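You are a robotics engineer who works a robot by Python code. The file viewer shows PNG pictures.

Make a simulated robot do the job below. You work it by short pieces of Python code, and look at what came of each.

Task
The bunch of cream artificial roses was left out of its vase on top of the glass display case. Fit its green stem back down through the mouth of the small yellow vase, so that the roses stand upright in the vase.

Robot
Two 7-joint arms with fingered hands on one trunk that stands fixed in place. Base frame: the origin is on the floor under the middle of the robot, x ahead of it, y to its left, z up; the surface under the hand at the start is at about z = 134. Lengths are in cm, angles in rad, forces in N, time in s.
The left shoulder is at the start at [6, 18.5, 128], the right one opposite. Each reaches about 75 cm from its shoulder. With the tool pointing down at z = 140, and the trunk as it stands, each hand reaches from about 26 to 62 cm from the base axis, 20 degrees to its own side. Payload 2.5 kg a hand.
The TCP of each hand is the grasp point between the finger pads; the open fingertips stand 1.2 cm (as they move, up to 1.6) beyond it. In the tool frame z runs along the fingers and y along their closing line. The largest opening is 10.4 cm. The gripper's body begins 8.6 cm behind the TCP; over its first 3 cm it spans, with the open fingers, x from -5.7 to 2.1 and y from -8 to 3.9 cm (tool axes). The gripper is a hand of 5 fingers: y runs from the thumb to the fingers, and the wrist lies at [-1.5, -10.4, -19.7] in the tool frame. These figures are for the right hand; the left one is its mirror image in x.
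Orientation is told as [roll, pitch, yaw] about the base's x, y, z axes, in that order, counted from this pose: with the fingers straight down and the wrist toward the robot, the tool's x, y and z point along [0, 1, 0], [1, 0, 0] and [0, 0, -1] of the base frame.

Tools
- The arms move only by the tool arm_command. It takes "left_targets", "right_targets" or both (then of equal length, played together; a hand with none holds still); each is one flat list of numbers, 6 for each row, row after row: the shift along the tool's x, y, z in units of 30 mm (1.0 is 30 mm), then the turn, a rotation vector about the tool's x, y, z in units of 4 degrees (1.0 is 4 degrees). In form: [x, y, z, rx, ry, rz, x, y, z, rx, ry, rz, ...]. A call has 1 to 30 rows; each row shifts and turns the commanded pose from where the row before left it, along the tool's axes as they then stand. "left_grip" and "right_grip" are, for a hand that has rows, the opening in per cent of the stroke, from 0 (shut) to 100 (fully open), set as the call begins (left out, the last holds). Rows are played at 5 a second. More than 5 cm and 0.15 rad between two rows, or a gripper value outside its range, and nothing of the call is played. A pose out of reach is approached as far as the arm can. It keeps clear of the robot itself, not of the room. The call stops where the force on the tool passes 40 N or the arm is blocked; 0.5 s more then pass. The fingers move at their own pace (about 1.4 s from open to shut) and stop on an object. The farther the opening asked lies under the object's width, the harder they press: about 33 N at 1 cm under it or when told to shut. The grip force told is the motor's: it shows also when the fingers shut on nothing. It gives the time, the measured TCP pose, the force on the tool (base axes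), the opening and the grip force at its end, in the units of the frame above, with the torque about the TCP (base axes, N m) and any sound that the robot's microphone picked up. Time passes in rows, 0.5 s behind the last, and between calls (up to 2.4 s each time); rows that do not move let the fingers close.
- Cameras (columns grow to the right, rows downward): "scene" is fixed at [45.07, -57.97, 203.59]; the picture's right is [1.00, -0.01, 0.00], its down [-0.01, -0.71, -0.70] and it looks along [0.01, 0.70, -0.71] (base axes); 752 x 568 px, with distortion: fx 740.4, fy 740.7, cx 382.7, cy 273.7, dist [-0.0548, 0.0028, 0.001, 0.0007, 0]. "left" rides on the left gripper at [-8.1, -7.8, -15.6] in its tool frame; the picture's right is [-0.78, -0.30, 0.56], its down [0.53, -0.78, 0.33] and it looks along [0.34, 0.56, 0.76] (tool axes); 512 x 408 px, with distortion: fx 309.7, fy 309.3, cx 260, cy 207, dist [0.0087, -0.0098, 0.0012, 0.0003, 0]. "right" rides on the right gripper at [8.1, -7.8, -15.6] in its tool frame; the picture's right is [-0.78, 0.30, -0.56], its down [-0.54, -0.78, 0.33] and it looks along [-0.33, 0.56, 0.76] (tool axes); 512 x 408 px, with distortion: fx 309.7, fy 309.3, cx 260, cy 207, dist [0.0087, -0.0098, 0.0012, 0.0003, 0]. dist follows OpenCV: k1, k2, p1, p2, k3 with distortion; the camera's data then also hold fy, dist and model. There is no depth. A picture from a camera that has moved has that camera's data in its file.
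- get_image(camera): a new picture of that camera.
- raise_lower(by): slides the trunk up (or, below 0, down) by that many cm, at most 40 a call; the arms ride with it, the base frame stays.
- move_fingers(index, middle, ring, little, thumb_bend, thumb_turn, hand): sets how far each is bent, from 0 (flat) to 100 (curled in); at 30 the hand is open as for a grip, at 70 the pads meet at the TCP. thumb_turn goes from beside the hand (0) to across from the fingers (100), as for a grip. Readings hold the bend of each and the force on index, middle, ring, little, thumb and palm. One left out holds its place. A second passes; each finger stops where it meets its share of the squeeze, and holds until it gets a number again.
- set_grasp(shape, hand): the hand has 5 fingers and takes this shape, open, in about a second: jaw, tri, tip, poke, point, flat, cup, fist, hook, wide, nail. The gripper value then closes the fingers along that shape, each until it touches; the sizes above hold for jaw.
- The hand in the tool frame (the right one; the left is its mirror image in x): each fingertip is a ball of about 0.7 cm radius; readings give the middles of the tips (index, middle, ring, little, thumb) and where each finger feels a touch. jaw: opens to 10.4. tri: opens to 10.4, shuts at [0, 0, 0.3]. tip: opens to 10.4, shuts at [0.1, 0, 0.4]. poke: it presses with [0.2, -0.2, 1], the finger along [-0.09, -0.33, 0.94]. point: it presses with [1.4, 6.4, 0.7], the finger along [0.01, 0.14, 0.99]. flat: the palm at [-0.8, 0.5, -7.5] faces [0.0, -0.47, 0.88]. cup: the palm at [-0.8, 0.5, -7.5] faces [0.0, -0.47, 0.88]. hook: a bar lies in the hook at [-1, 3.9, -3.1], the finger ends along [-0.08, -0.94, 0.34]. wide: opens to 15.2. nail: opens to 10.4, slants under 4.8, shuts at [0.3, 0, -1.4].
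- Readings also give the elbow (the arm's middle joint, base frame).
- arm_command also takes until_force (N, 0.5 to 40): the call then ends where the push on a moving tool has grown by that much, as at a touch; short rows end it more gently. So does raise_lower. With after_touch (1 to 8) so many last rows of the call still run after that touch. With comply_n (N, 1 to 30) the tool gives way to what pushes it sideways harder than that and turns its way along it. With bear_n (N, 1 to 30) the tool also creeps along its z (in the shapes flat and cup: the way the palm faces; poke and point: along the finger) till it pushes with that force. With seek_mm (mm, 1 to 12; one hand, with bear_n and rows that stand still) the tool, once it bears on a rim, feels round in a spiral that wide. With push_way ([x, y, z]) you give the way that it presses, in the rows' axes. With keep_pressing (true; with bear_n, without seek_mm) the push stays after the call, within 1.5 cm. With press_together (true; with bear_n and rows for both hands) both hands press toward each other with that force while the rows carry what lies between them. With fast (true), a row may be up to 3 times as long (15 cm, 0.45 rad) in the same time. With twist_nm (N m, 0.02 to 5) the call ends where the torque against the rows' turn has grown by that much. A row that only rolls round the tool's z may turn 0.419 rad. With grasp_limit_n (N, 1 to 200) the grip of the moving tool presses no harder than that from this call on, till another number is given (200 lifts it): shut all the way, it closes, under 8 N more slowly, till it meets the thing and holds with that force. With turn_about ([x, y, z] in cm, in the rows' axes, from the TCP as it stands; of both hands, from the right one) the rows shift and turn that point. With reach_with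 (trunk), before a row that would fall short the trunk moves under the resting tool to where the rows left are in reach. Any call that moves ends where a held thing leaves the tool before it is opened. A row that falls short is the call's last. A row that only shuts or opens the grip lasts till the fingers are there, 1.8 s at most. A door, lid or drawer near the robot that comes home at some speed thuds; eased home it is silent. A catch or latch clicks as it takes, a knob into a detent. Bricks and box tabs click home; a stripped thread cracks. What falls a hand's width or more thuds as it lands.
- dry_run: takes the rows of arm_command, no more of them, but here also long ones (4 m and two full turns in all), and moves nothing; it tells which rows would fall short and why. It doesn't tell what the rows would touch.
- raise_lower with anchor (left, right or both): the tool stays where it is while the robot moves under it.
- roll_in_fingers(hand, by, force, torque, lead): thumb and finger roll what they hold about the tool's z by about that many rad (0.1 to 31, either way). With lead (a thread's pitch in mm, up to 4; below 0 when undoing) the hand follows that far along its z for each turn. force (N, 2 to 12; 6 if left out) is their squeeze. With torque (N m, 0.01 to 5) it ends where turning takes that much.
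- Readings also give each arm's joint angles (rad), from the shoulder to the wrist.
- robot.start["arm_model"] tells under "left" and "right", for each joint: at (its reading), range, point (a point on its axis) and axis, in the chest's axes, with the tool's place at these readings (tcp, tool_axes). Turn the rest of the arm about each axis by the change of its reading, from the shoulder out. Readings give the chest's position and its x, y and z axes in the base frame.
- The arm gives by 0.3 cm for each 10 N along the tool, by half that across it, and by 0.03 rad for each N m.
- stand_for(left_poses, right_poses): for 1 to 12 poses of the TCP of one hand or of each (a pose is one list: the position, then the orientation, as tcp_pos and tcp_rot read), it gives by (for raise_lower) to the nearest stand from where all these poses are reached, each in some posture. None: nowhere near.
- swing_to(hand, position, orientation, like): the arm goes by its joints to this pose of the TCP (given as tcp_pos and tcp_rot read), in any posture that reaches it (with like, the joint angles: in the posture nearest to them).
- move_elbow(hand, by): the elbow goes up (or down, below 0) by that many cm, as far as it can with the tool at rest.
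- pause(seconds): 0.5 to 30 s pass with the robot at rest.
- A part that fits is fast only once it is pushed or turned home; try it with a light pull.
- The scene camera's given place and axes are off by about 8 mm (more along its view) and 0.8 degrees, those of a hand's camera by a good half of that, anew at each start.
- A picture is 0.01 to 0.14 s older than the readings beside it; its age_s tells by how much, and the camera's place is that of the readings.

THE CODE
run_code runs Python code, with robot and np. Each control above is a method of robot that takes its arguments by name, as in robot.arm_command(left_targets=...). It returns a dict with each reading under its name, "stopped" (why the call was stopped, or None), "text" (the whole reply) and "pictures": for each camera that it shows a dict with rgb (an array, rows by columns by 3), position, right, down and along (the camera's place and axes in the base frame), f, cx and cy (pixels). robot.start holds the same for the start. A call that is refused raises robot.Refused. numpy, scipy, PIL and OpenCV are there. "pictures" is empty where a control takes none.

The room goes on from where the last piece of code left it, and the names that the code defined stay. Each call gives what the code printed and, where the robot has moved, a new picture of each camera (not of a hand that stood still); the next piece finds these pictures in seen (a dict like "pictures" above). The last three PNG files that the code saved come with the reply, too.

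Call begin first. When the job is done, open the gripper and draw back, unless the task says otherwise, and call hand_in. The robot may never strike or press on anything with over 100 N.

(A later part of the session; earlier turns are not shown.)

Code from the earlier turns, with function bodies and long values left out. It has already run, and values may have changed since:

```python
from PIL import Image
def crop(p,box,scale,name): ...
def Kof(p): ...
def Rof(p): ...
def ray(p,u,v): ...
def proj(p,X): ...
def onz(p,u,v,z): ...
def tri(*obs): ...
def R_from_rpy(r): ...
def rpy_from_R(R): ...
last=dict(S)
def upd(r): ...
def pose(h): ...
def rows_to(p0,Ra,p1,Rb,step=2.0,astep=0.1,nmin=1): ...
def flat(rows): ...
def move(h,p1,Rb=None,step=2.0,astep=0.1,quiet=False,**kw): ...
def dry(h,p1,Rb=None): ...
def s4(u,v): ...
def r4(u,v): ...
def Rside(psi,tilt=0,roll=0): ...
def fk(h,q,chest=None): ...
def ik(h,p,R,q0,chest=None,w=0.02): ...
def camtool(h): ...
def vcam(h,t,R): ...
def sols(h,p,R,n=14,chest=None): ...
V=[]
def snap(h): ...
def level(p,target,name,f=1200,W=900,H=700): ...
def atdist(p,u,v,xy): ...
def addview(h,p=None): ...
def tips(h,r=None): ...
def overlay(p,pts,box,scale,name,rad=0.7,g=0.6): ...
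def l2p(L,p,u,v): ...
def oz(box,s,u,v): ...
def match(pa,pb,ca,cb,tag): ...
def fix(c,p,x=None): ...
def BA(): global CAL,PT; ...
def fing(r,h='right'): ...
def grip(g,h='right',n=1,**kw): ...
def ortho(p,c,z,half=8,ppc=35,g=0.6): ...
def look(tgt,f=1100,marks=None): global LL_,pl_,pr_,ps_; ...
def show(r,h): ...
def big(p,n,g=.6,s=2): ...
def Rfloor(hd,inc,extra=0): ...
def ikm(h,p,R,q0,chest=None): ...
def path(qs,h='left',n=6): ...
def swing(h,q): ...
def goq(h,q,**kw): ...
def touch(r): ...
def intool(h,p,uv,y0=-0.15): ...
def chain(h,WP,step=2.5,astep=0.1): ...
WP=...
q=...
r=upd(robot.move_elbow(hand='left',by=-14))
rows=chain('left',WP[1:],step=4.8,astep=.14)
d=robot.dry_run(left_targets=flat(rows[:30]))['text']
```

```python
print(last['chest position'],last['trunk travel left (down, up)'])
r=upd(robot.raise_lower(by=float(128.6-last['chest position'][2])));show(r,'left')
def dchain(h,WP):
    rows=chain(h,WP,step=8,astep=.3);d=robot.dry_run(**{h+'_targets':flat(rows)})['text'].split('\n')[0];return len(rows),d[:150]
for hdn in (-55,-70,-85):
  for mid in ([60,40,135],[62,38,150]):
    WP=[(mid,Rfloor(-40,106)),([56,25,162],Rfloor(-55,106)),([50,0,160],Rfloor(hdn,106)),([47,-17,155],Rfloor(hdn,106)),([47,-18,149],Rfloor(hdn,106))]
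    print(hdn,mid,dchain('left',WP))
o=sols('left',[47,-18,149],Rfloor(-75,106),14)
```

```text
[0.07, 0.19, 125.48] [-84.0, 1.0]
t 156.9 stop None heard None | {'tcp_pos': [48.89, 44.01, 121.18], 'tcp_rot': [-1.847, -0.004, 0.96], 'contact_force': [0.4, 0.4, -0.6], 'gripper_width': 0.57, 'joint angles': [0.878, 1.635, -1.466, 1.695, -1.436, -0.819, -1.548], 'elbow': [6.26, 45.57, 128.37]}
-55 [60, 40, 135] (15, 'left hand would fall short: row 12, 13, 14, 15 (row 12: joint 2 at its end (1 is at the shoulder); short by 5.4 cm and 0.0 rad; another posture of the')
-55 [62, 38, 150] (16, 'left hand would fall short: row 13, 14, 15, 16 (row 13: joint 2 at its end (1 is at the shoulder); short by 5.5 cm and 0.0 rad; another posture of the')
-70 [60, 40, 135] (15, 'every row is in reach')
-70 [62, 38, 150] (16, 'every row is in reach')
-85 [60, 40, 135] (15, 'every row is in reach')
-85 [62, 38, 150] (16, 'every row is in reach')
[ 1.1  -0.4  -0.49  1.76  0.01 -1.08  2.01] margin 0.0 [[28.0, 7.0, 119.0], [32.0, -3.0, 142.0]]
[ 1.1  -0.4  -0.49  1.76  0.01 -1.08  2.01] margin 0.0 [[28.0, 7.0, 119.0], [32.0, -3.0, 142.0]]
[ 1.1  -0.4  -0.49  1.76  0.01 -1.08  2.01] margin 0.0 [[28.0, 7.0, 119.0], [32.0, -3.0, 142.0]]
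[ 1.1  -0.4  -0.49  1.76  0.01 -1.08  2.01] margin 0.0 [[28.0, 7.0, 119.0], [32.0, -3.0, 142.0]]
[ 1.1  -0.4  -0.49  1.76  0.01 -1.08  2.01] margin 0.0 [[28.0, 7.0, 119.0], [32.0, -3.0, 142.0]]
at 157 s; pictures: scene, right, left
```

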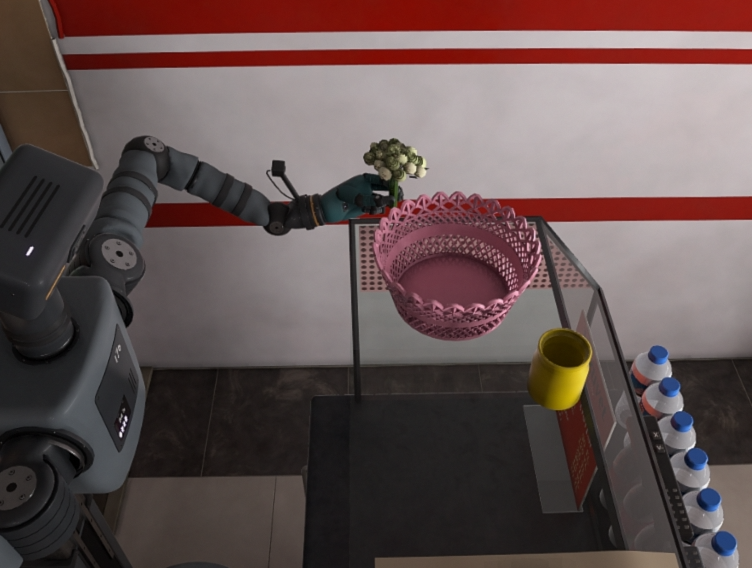

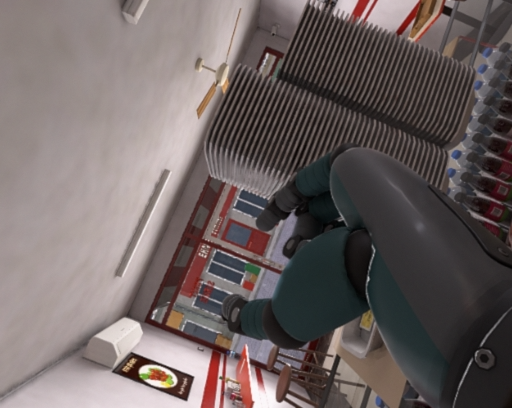

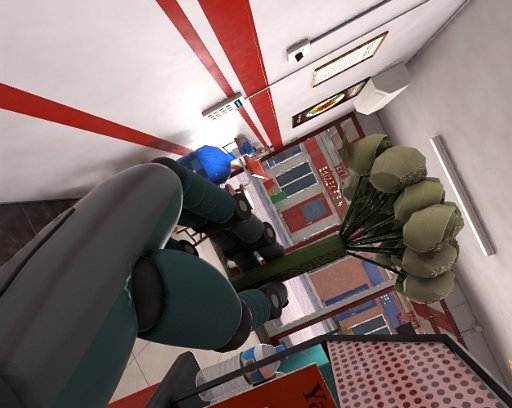

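```python
r=move('left',[60,42,137],Rfloor(-45,106),step=2.5);fing(r,'left');print(r['chest position'])
r=move('left',[61,38,154],Rfloor(-55,106),step=2.5);fing(r,'left');print(r['chest position'])
for hdn in (-60,-70,-80):
    WP=[([55,22,162],Rfloor(hdn,106)),([50,0,160],Rfloor(hdn,106)),([47,-17,155],Rfloor(hdn,106)),([47,-18,149],Rfloor(hdn,106))]
    print(hdn,dchain('left',WP))
```

```text
t 159.0 stop None heard None | {'tcp_pos': [60.19, 42.03, 137.0], 'tcp_rot': [-1.848, 0.004, 0.79], 'contact_force': [0.6, -0.3, -0.2], 'gripper_width': 0.57, 'joint angles': [1.499, 1.339, -1.41, 1.29, -2.478, -0.216, -0.506], 'elbow': [14.03, 44.41, 128.16]}
tri w 0.57 bend [68.0, 69.0, 100.0, 100.0, 67.0, 100.0] 
 tips [[-0.93, 0.82, 0.48], [0.95, 0.91, 0.39], [2.57, -0.49, -6.27], [3.71, -0.72, -6.84], [-0.11, -1.3, 0.34]] F [2.0, 1.2, 0.0, 0.1, 3.2, 0.1]
[0.19, 0.02, 128.59]
t 161.0 stop None heard None | {'tcp_pos': [60.61, 38.15, 154.14], 'tcp_rot': [-1.853, -0.001, 0.611], 'contact_force': [-0.1, 0.1, -0.5], 'gripper_width': 0.57, 'joint angles': [2.419, 0.972, -2.337, 0.876, -2.803, -0.508, 0.312], 'elbow': [18.08, 40.03, 140.05]}
tri w 0.57 bend [68.0, 69.0, 100.0, 100.0, 67.0, 100.0] 
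 tips [[-0.93, 0.82, 0.48], [0.95, 0.91, 0.39], [2.57, -0.49, -6.27], [3.71, -0.72, -6.84], [-0.11, -1.3, 0.34]] F [2.0, 1.2, 0.1, 0.1, 3.2, 0.0]
[0.22, 0.12, 128.59]
-60 (10, 'every row is in reach')
-70 (10, 'every row is in reach')
-80 (10, 'left hand would fall short: row 10 (row 10: joint 5 at its end (1 is at the shoulder); short by 1.6 cm and 0.0 rad; another posture of the arm reaches')
at 161 s; pictures: scene, left
```

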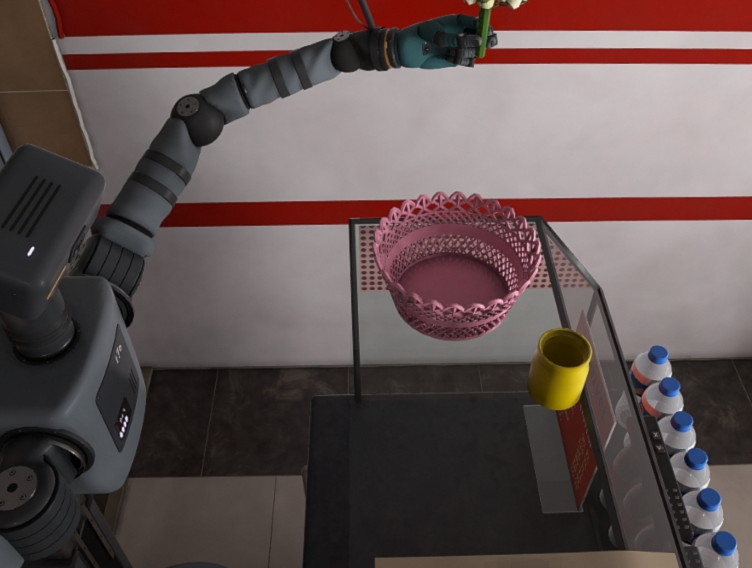

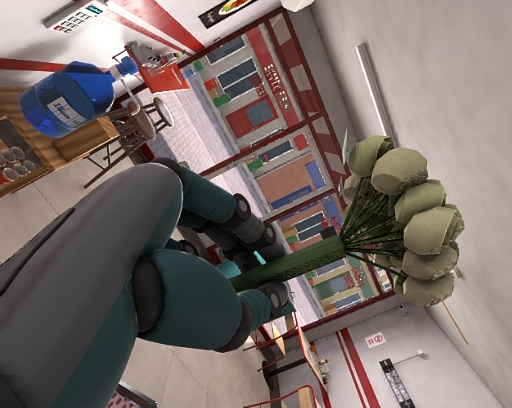

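```python
for p in ([55,22,162],[50,0,160],[48,-16,156]):
    r=move('left',p,Rfloor(-60,106),step=2.2);fing(r,'left')
    if r['stopped']: break
print(fk('left',last['left_joint angles'])[2].round())
sv=snap('scene');pv=snap('left')
c=proj(fix('scene',sv),pose('left')[0])[0].astype(int);overlay(fix('scene',sv),tips('left'),(c[0]-110,c[1]-130,c[0]+90,c[1]+60),5,'b.png')
```

```text
t 163.8 stop None heard None | {'tcp_pos': [54.93, 21.91, 161.96], 'tcp_rot': [-1.849, -0.001, 0.523], 'contact_force': [0.4, 0.5, -0.4], 'gripper_width': 0.57, 'joint angles': [2.88, 0.81, -2.576, 1.393, -2.784, -0.141, 0.557], 'elbow': [12.64, 37.37, 146.86]}
tri w 0.57 bend [68.0, 69.0, 100.0, 100.0, 67.0, 100.0] 
 tips [[-0.93, 0.82, 0.48], [0.95, 0.91, 0.39], [2.57, -0.49, -6.27], [3.71, -0.72, -6.84], [-0.11, -1.3, 0.34]] F [1.9, 1.3, 0.1, 0.0, 3.0, 0.0]
t 167.2 stop None heard None | {'tcp_pos': [50.12, 0.12, 160.02], 'tcp_rot': [-1.849, -0.002, 0.523], 'contact_force': [-0.2, 0.1, 0.1], 'gripper_width': 0.81, 'joint angles': [2.59, 0.613, -1.904, 1.77, -2.47, 0.686, 0.209], 'elbow': [18.61, 32.71, 147.94]}
tri w 0.81 bend [70.0, 69.0, 100.0, 100.0, 65.0, 100.0] 
 tips [[-0.87, 0.81, 0.22], [0.95, 0.91, 0.39], [2.57, -0.49, -6.27], [3.71, -0.72, -6.84], [-0.03, -1.22, 0.26]] F [2.2, 1.2, 0.0, 0.1, 3.5, 0.0]
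t 169.8 stop None heard None | {'tcp_pos': [47.92, -16.15, 156.15], 'tcp_rot': [-1.847, -0.002, 0.523], 'contact_force': [-0.2, 0.2, -0.3], 'gripper_width': 0.6, 'joint angles': [2.503, 0.117, -1.808, 1.625, -2.548, 1.004, 0.431], 'elbow': [22.19, 19.73, 150.06]}
tri w 0.6 bend [68.0, 69.0, 100.0, 100.0, 67.0, 100.0] 
 tips [[-0.79, 0.9, 0.33], [0.95, 0.91, 0.39], [2.57, -0.49, -6.27], [3.71, -0.72, -6.84], [-0.1, -1.19, 0.26]] F [2.1, 1.3, 0.0, 0.0, 3.4, 0.0]
[[  6.  12. 129.]
 [  6.  18. 129.]
 [ 11.  19. 135.]
 [ 22.  20. 150.]
 [ 25.  12. 151.]
 [ 29.  -5. 149.]
 [ 34.  -7. 150.]]
at 170 s; pictures: scene, left, b.png
```

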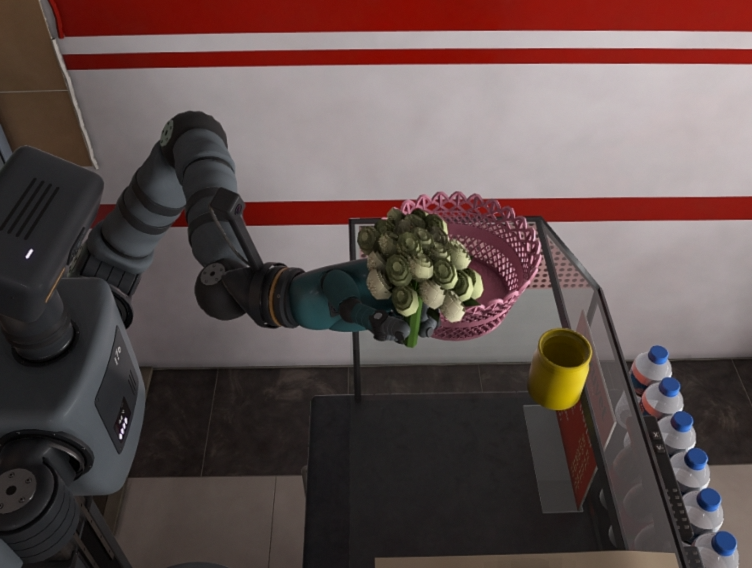

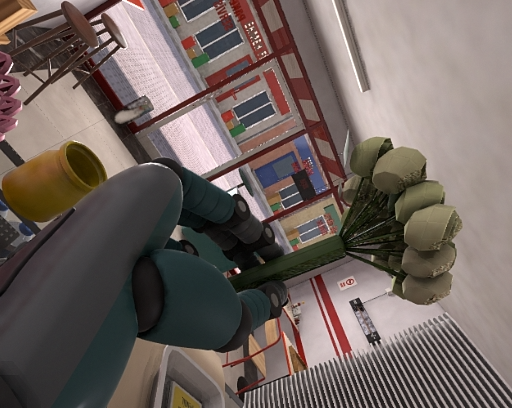

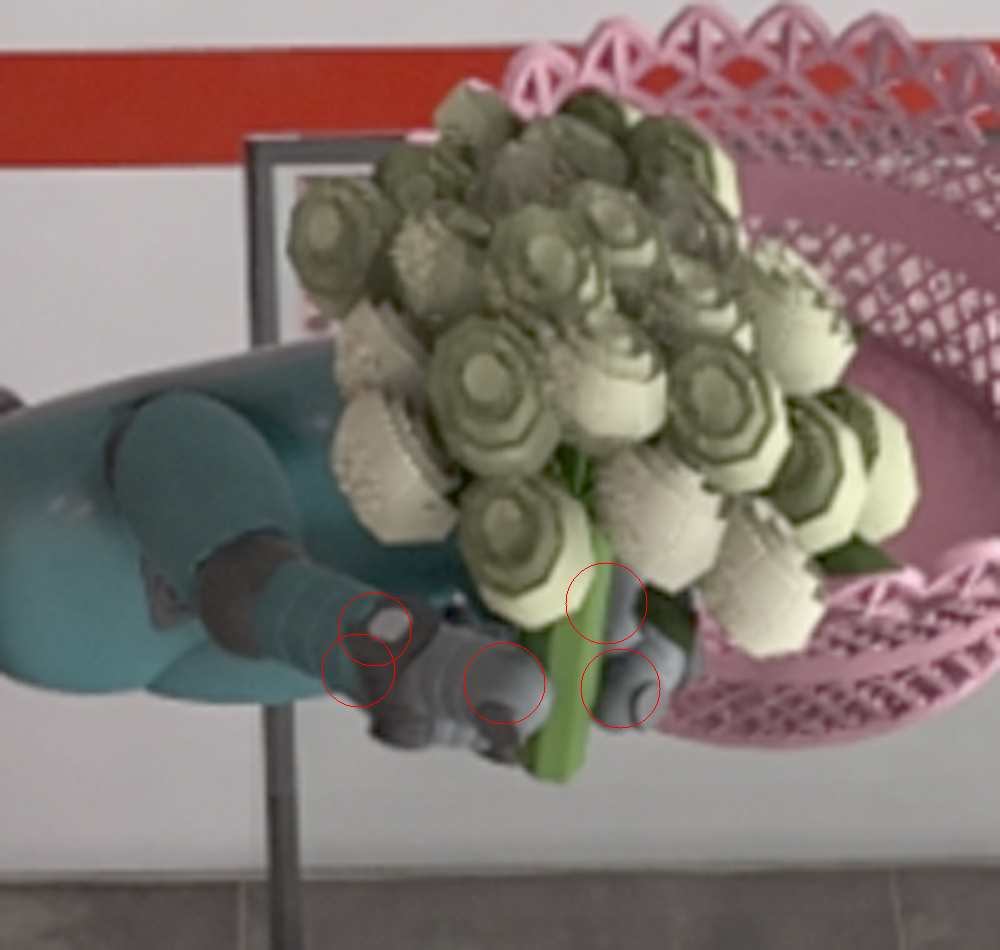

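```python
r=dry('left',[48,-16,149],Rfloor(-60,106))
if 'every row' in r['text']: r=move('left',[48,-16,149],Rfloor(-60,106),step=1.5,until_force=5)
r=dry('right',[40,-30,152.5],Rside(58,2,0))
if 'every row' in r['text']: r=move('right',[40,-30,152.5],Rside(58,2,0))
def three(tgt,f=1300):
    global Ll,Lr,Ls
    Ll=level(fix('left',snap('left')),tgt,None,f=f*.62,W=600,H=640)
    Lr=level(fix('right',snap('right')),tgt,None,f=f,W=600,H=640)
    Ls=level(fix('scene',snap('scene')),tgt,None,f=f*2.2,W=600,H=640)
    Image.fromarray(np.hstack([Ll['rgb'],Lr['rgb'],Ls['rgb']])).save('a.png')
three([48,-16,152])
```

```text
every row is in reach
left fingertips at the last pose, as now bent (base frame): [[48.9, -15.6, 149.8], [49.1, -16.1, 148.2], [44.9, -11.6, 144.7], [44.7, -11.6, 143.4], [47.1, -16.8, 149.1]]
t 173.1 stop None heard None | {'tcp_pos': [47.95, -15.81, 148.96], 'tcp_rot': [-1.855, 0.003, 0.524], 'contact_force': [-0.4, 0.4, -0.2], 'gripper_width': 0.67, 'joint angles': [2.393, 0.113, -1.868, 1.803, -2.745, 1.168, 0.609], 'elbow': [24.72, 19.42, 148.2]}
every row is in reach
right fingertips at the last pose, as now bent (base frame): [[42.6, -31.2, 152.7], [37.0, -33.7, 152.0], [36.3, -34.4, 150.4], [35.8, -34.9, 149.3], [37.4, -28.1, 152.7]]
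t 176.8 stop None heard None | {'tcp_pos': [39.89, -29.99, 152.79], 'tcp_rot': [1.543, -0.001, -0.569], 'contact_force': [-0.3, -0.3, 0.6], 'gripper_width': 4.66, 'joint angles': [1.426, 1.555, -0.384, 1.833, 1.813, -1.014, 1.641], 'elbow': [7.26, -45.27, 130.22]}
at 177 s; pictures: scene, right, left, a.png
```

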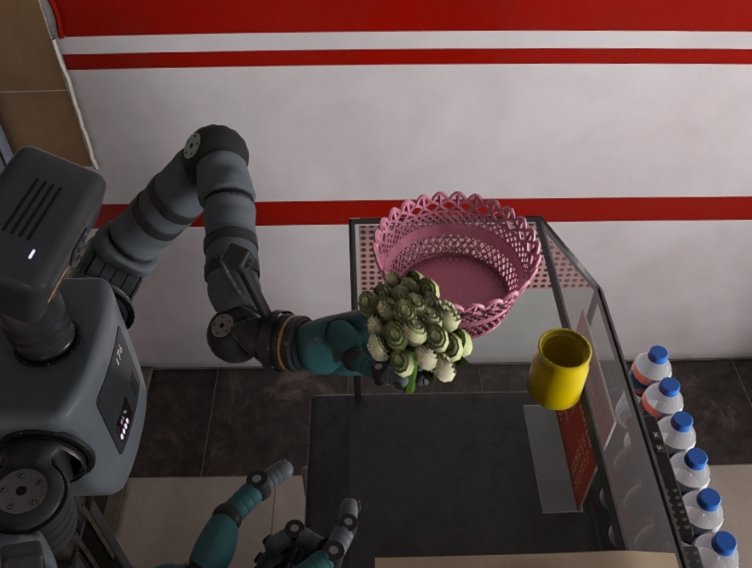

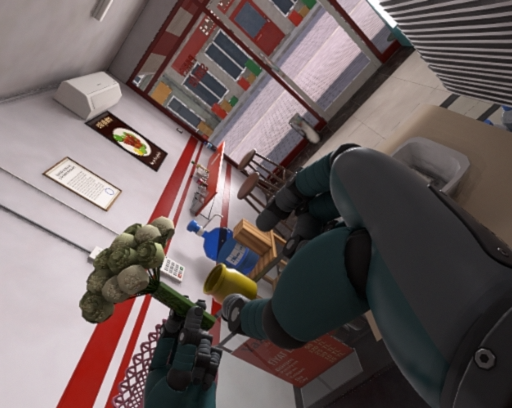

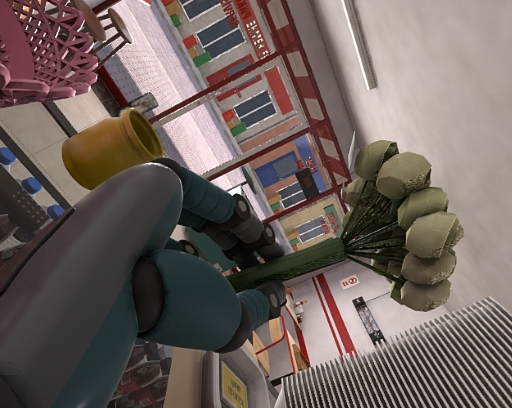

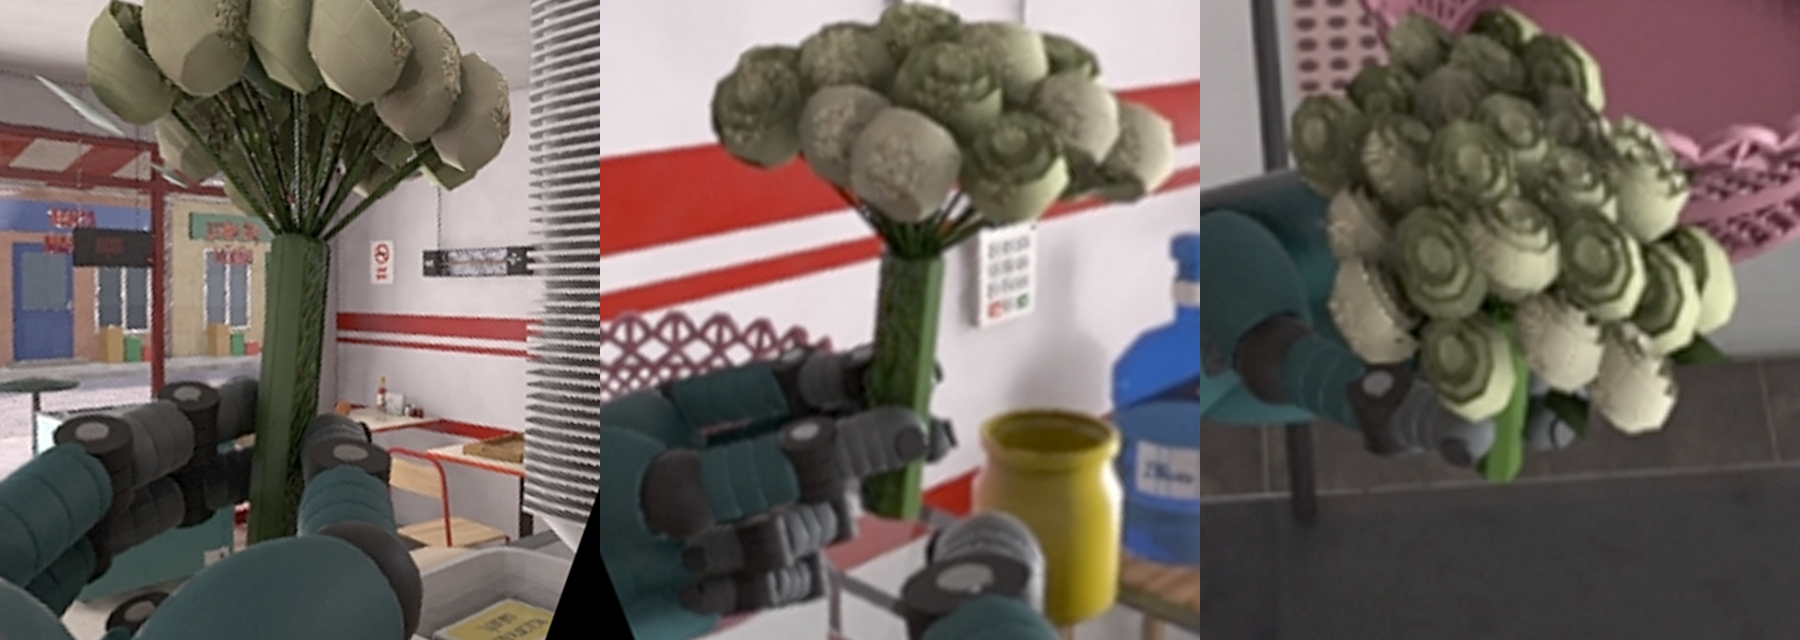

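```python
top,e1=tri((Ll,298,238),(Lr,312,252));bot,e2=tri((Lr,290,508),(Ls,298,468));print(top,e1,bot,e2,np.linalg.norm(top-bot))
t,R=pose('left');print('in left tool',R.T@(top-t),R.T@(bot-t))
a=(top-bot)/np.linalg.norm(top-bot);print(a,np.degrees(np.arccos(a[2])))
r=dry('left',t,Rfloor(-58,112))
```

```text
[ 48.26 -16.17 153.84] [0.07, 0.07] [ 47.83 -16.08 146.72] [0.25, 0.25] 7.133540495434231
in left tool [-4.55973363  0.10553436  1.82972449] [ 2.19128978 -0.20096305 -0.45438196]
[ 0.06027862 -0.01261646  0.99810185] 3.530783288558376
every row is in reach
left fingertips at the last pose, as now bent (base frame): [[48.8, -15.5, 149.8], [49.2, -16.1, 148.2], [45.0, -12.0, 144.2], [44.9, -12.1, 142.9], [47.2, -16.8, 149.0]]
at 177 s; pictures: scene
```

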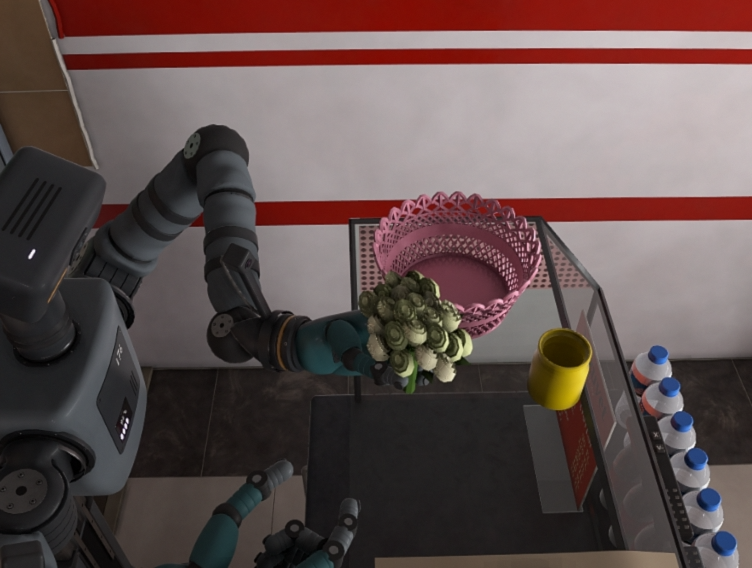

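```python
t,R=pose('left');top_t=R.T@(top-t);bot_t=R.T@(bot-t)
r=move('left',t,Rfloor(-58,111.5),astep=0.03)
t,R=pose('left');top=t+R@top_t;bot=t+R@bot_t;print(top,bot)
RG=Rside(58,5,0)
a=(top-bot)/np.linalg.norm(top-bot);GP=top-1.2*a-0.25*RG[:,2];print(GP)
r=dry('right',GP,RG)
if 'every row' in r['text']:
    r=move('right',GP-8*RG[:,2],RG,step=1.5)
    r=move('right',GP-4*RG[:,2],RG,step=0.7,until_force=3)
three([48,-16,152])
```

```text
t 178.5 stop None heard None | {'tcp_pos': [48.08, -15.82, 148.96], 'tcp_rot': [-1.945, 0.002, 0.56], 'contact_force': [0.0, -0.1, -0.7], 'gripper_width': 0.55, 'joint angles': [2.368, 0.059, -1.883, 1.792, -2.812, 1.285, 0.7], 'elbow': [25.41, 18.3, 147.42]}
[ 48.19706394 -15.78954523 153.87279641] [ 48.10680907 -16.24939416 146.75466512]
[ 48.04990563 -16.078106   152.69717747]
every row is in reach
right fingertips at the last pose, as now bent (base frame): [[50.8, -17.3, 152.6], [45.2, -19.9, 152.1], [44.4, -20.6, 150.6], [43.9, -21.2, 149.5], [45.5, -14.2, 152.5]]
t 180.3 stop None heard None | {'tcp_pos': [43.91, -22.77, 153.32], 'tcp_rot': [1.481, -0.004, -0.556], 'contact_force': [-0.7, 0.5, -0.3], 'gripper_width': 4.66, 'joint angles': [1.632, 1.185, -0.476, 1.866, 1.449, -1.239, 1.852], 'elbow': [16.77, -43.16, 131.1]}
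t 182.8 stop None heard None | {'tcp_pos': [45.73, -19.61, 152.86], 'tcp_rot': [1.481, -0.004, -0.555], 'contact_force': [-0.1, -0.6, 0.1], 'gripper_width': 4.66, 'joint angles': [1.649, 1.082, -0.538, 1.888, 1.325, -1.237, 1.939], 'elbow': [19.28, -41.91, 131.29]}
at 183 s; pictures: scene, right, left, a.png
```

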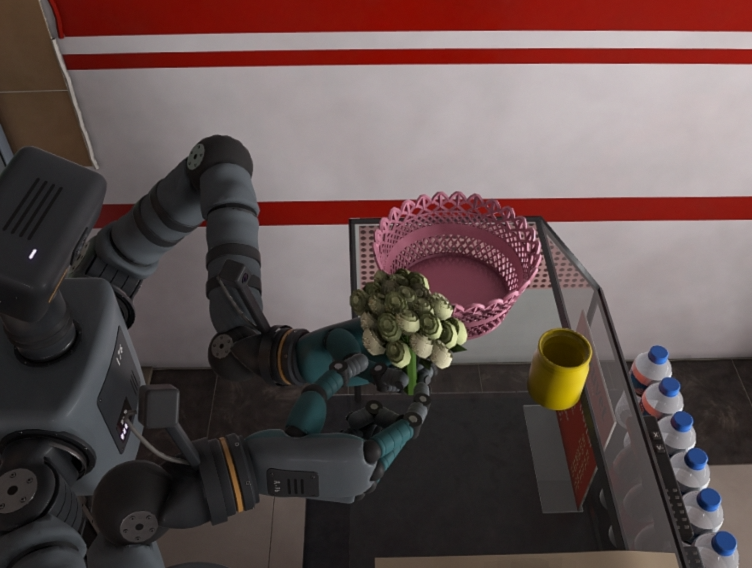

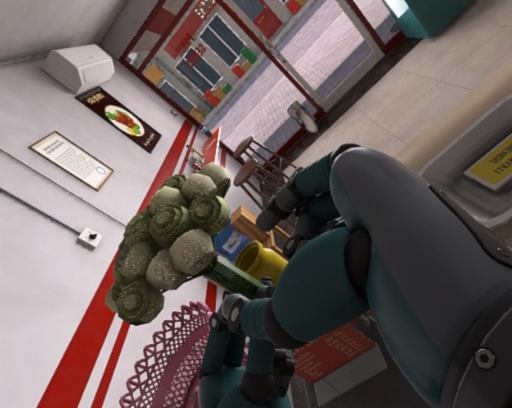

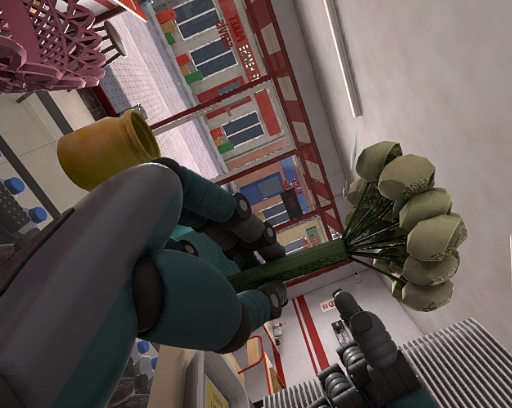

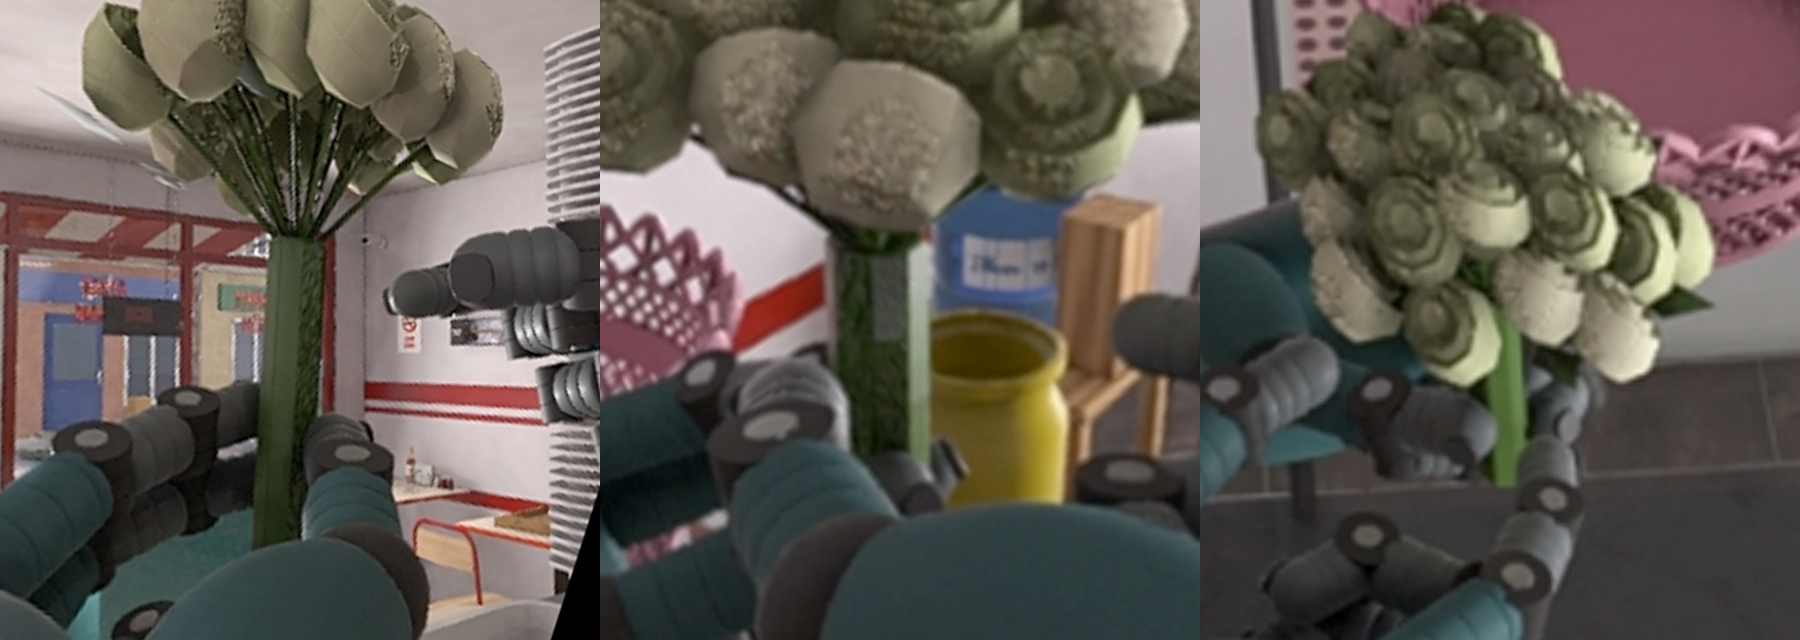

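```python
top,e1=tri((Ll,297,239),(Lr,279,247));print(top,e1)
mid,e2=tri((Ll,293,300),(Lr,280,320));print(mid,e2)
print('right index seen',proj(Ll,tips('right')[0]),proj(Lr,tips('right')[[0,4]]))
GP=np.array([mid[0],mid[1],top[2]-1.15])-0.2*RG[:,2];print(GP)
r=move('right',GP,RG,step=0.5,until_force=2.5);fing(r,'left');fing(r,'right')
three([48,-16,152])
```

```text
[ 47.64 -15.75 153.65] [0.2, 0.2]
[ 47.73 -15.71 152.25] [0.21, 0.21]
right index seen [[431.14184909 295.74140744]] [[579.37930709 335.84548606]
 [205.9353078  413.27926078]]
[ 47.62441945 -15.8789642  152.51743115]
t 185.0 stop None heard None | {'tcp_pos': [47.8, -15.83, 152.71], 'tcp_rot': [1.49, 0.006, -0.565], 'contact_force': [-0.2, 0.3, -0.4], 'gripper_width': 4.66, 'joint angles': [1.676, 0.962, -0.604, 1.902, 1.183, -1.255, 2.047], 'elbow': [22.07, -39.84, 131.98]}
tri w 0.72 bend [69.0, 69.0, 100.0, 100.0, 66.0, 100.0] 
 tips [[-0.84, 0.8, 0.36], [0.95, 0.91, 0.39], [2.57, -0.49, -6.27], [3.71, -0.72, -6.84], [-0.13, -1.32, 0.38]] F [2.8, 1.2, 0.0, 0.0, 4.0, 0.1]
tip w 4.66 bend [52.0, 93.0, 95.0, 96.0, 52.0, 100.0] 
 tips [[0.0, 3.05, 0.36], [-0.93, -0.49, -4.71], [-2.47, -0.72, -5.52], [-3.59, -0.82, -6.24], [0.04, -3.11, 0.38]] F [0.0, 0.1, 0.1, 0.0, 0.0, 0.0]
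at 185 s; pictures: scene, right, a.png
```

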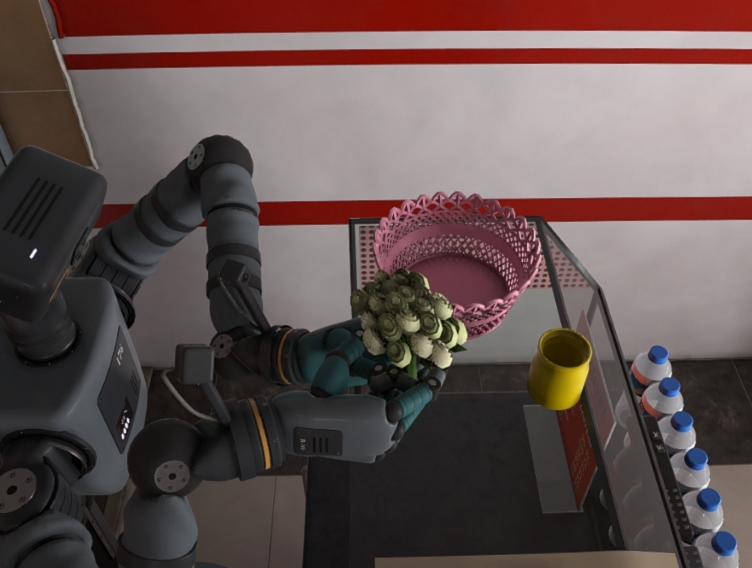

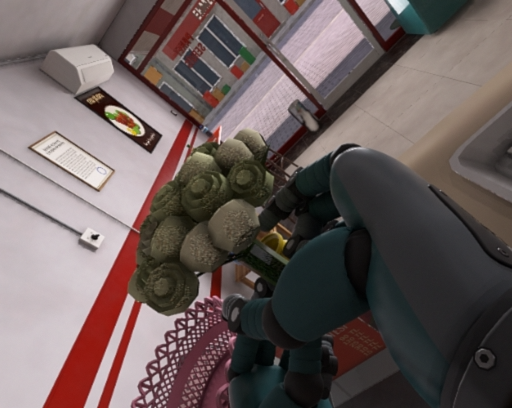

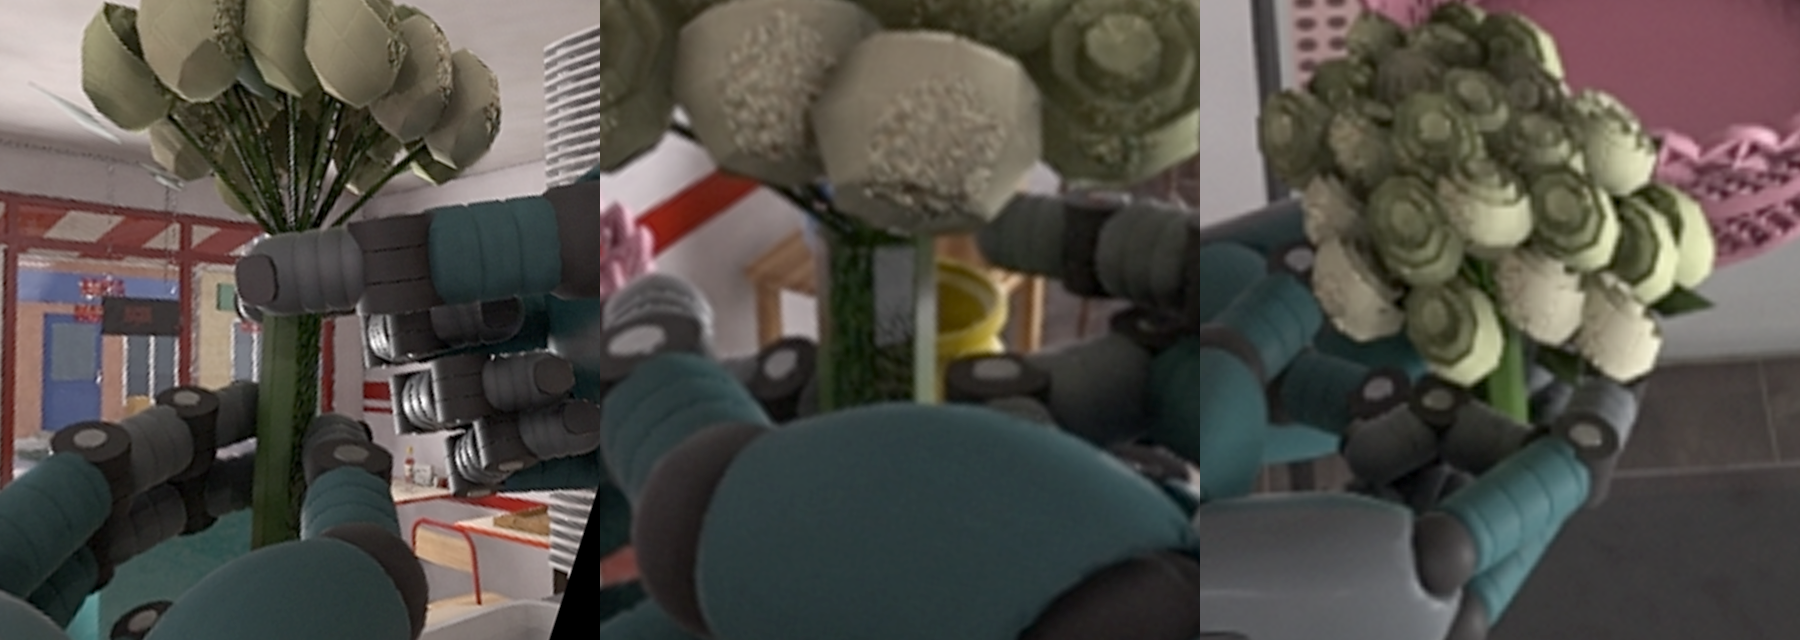

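```python
r=upd(robot.arm_command(right_targets=[-0.03,0,-0.05,0,0,0]));show(r,'right')
r=grip(0,'right',n=8,grasp_limit_n=5);show(r,'right');fing(r,'right');fing(r,'left');touch(r)
three([48,-16,152])
```

```text
t 185.4 stop None heard None | {'tcp_pos': [47.69, -16.03, 152.55], 'tcp_rot': [1.49, 0.004, -0.565], 'contact_force': [1.1, 0.2, 0.4], 'gripper_width': 4.66, 'joint angles': [1.672, 0.969, -0.602, 1.904, 1.187, -1.251, 2.044], 'elbow': [22.04, -40.33, 132.05]}
t 188.6 stop None heard None | {'tcp_pos': [47.67, -16.07, 152.57], 'tcp_rot': [1.49, 0.004, -0.564], 'contact_force': [-0.4, 0.1, 0.2], 'gripper_width': 1.04, 'joint angles': [1.672, 0.969, -0.6, 1.902, 1.19, -1.253, 2.042], 'elbow': [22.04, -40.33, 132.05]}
tip w 1.04 bend [66.0, 99.0, 100.0, 100.0, 66.0, 100.0] 
 tips [[0.1, 1.22, 0.43], [-0.86, -0.23, -5.58], [-2.52, -0.62, -6.38], [-3.64, -0.58, -6.88], [0.01, -1.21, 0.33]] F [3.8, 0.1, 0.1, 0.0, 3.8, 0.0]
tri w 0.63 bend [69.0, 69.0, 100.0, 100.0, 66.0, 100.0] 
 tips [[-0.84, 0.8, 0.36], [0.93, 0.8, 0.33], [2.57, -0.49, -6.27], [3.71, -0.72, -6.84], [-0.13, -1.32, 0.38]] F [1.9, 1.3, 0.0, 0.0, 3.7, 0.0]
['left_mean force: [0.19, -0.12, -0.08]', 'left_touch: [[-0.89, 0.5, 0.32], [0.75, 0.33, -0.02], -, -, [-0.1, -0.93, 0.26]]', 'right_mean force: [0.09, 0.19, 0.04]', 'right_touch: [[-0.05, 0.7, 0.15], -, -, -, [0.0, -0.69, 0.16]]']
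at 189 s; pictures: scene, right, a.png
```

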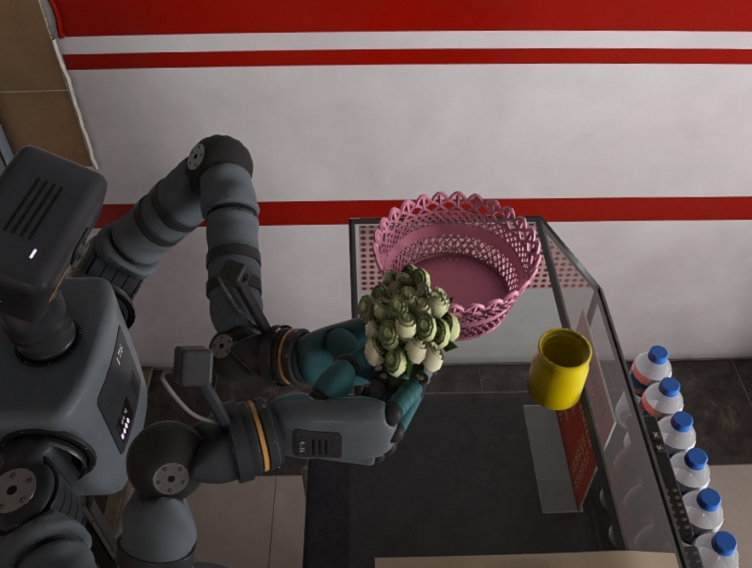

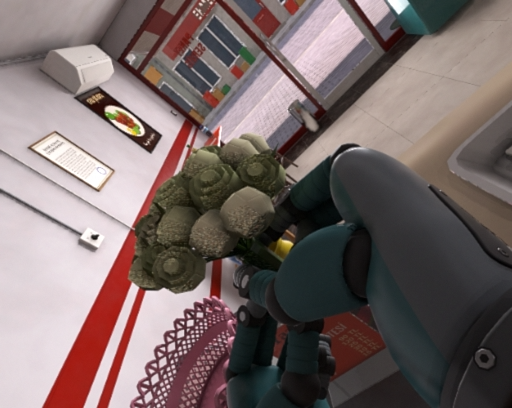

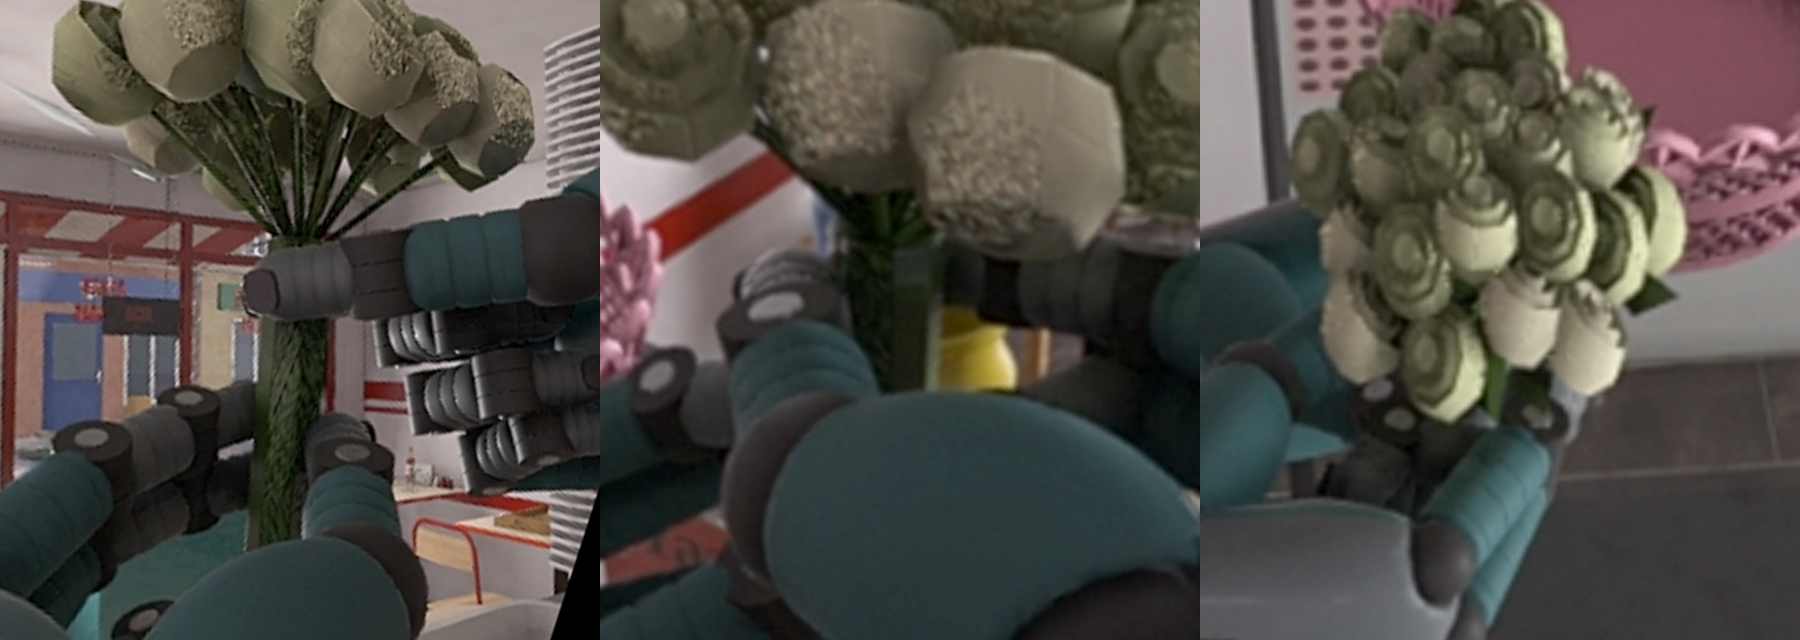

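```python
r=grip(32,'left',n=5,grasp_limit_n=10);fing(r,'left');fing(r,'right');touch(r);print(r.get('heard'))
three([48,-16,152])
```

```text
tri w 3.3 bend [57.0, 57.0, 95.0, 96.0, 58.0, 100.0] 
 tips [[-0.87, 2.37, 0.43], [0.92, 2.4, 0.4], [2.47, -0.67, -5.5], [3.73, -0.89, -6.19], [0.06, -2.57, 0.21]] F [0.0, 0.1, 0.0, 0.0, 0.1, 0.0]
tip w 1.0 bend [67.0, 99.0, 100.0, 100.0, 67.0, 100.0] 
 tips [[0.13, 1.06, 0.45], [-0.79, -0.22, -5.73], [-2.48, -0.6, -6.4], [-3.64, -0.58, -6.88], [0.01, -1.13, 0.28]] F [3.3, 0.0, 0.0, 0.0, 3.4, 0.0]
['left_mean force: [-0.05, -0.13, 0.1]', 'right_mean force: [0.13, 0.11, -0.14]', 'right_touch: [[-0.07, 0.68, 0.2], -, -, -, [0.03, -0.52, 0.19]]']
None
at 191 s; pictures: scene, left, a.png
```

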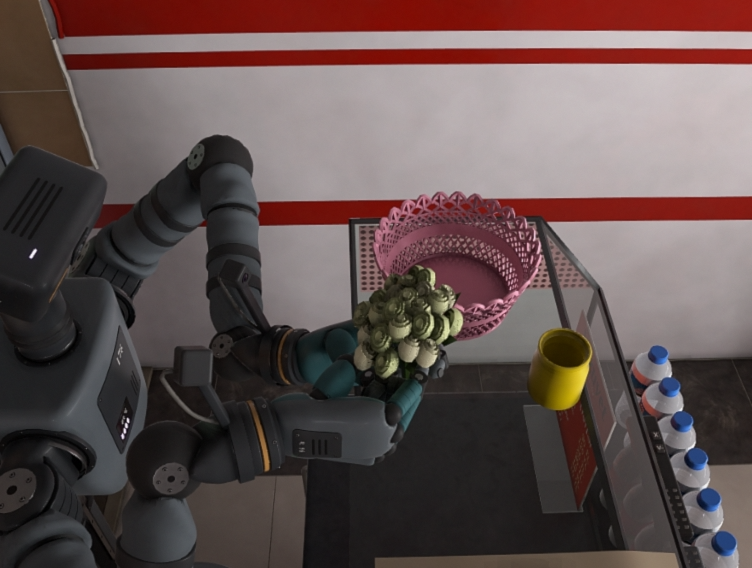

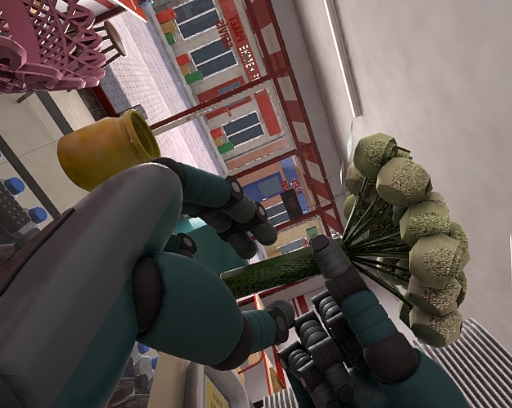

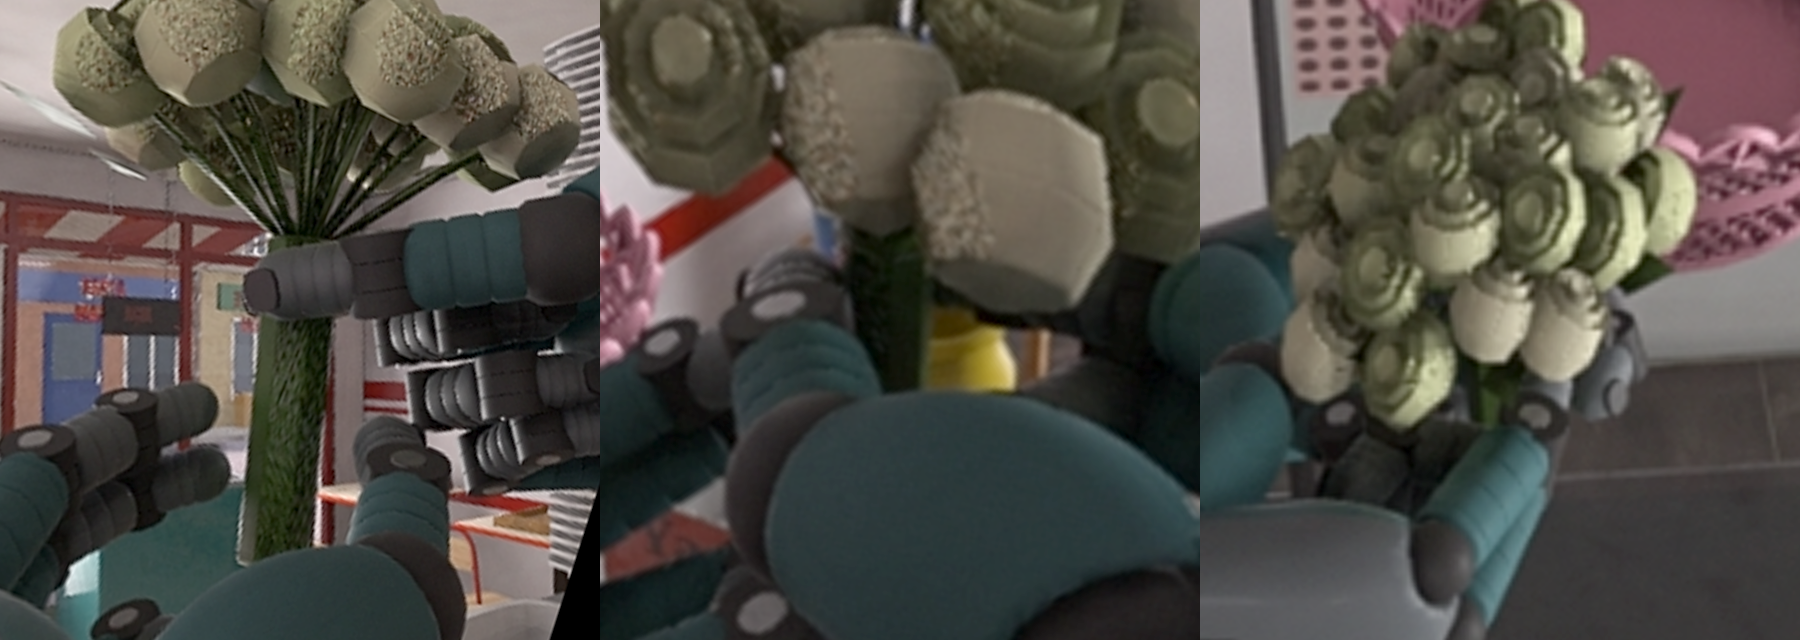

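```python
t,R=pose('left')
WP=[(t+3.5*np.array([-.53,.85,0]),R),(t+np.array([-8,6,0]),Rfloor(-56,108))]
print(dchain('left',WP))
r=upd(robot.arm_command(left_targets=flat(chain('left',WP,step=0.8))));show(r,'left');fing(r,'right')
t,R=pose('right');r=move('right',t,Rside(58,11,0),astep=0.03);fing(r,'right')
three([48,-16,151],f=1300)
print(proj(fix('left',V[-3]),[[65.2,-7.7,142],[65.2,-7.7,150],[65.2,-7.7,135]]))
```

```text
(2, 'every row is in reach')
t 194.2 stop None heard None | {'tcp_pos': [40.07, -9.8, 148.88], 'tcp_rot': [-1.89, -0.006, 0.59], 'contact_force': [0.0, -0.4, 0.7], 'gripper_width': 3.3, 'joint angles': [2.541, 0.264, -1.784, 2.21, -2.616, 1.468, 0.654], 'elbow': [21.31, 23.93, 150.03]}
tip w 1.0 bend [67.0, 99.0, 100.0, 100.0, 67.0, 100.0] 
 tips [[0.13, 1.06, 0.45], [-0.79, -0.22, -5.73], [-2.48, -0.6, -6.4], [-3.64, -0.58, -6.88], [0.01, -1.13, 0.28]] F [3.3, 0.0, 0.0, 0.0, 3.3, 0.0]
t 195.3 stop None heard None | {'tcp_pos': [47.68, -15.91, 152.59], 'tcp_rot': [1.377, -0.003, -0.554], 'contact_force': [0.3, 0.7, -0.1], 'gripper_width': 1.0, 'joint angles': [1.761, 0.923, -0.634, 1.819, 1.243, -1.358, 1.93], 'elbow': [22.52, -39.63, 133.22]}
tip w 1.0 bend [67.0, 99.0, 100.0, 100.0, 67.0, 100.0] 
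 tips [[0.13, 1.06, 0.45], [-0.79, -0.22, -5.73], [-2.48, -0.6, -6.4], [-3.64, -0.58, -6.88], [0.01, -1.13, 0.28]] F [3.4, 0.0, 0.0, 0.1, 3.4, 0.1]
[[191.8304892  176.25313328]
 [245.73404515 150.18297833]
 [146.04159425 198.39887778]]
at 195 s; pictures: scene, right, left, a.png
```

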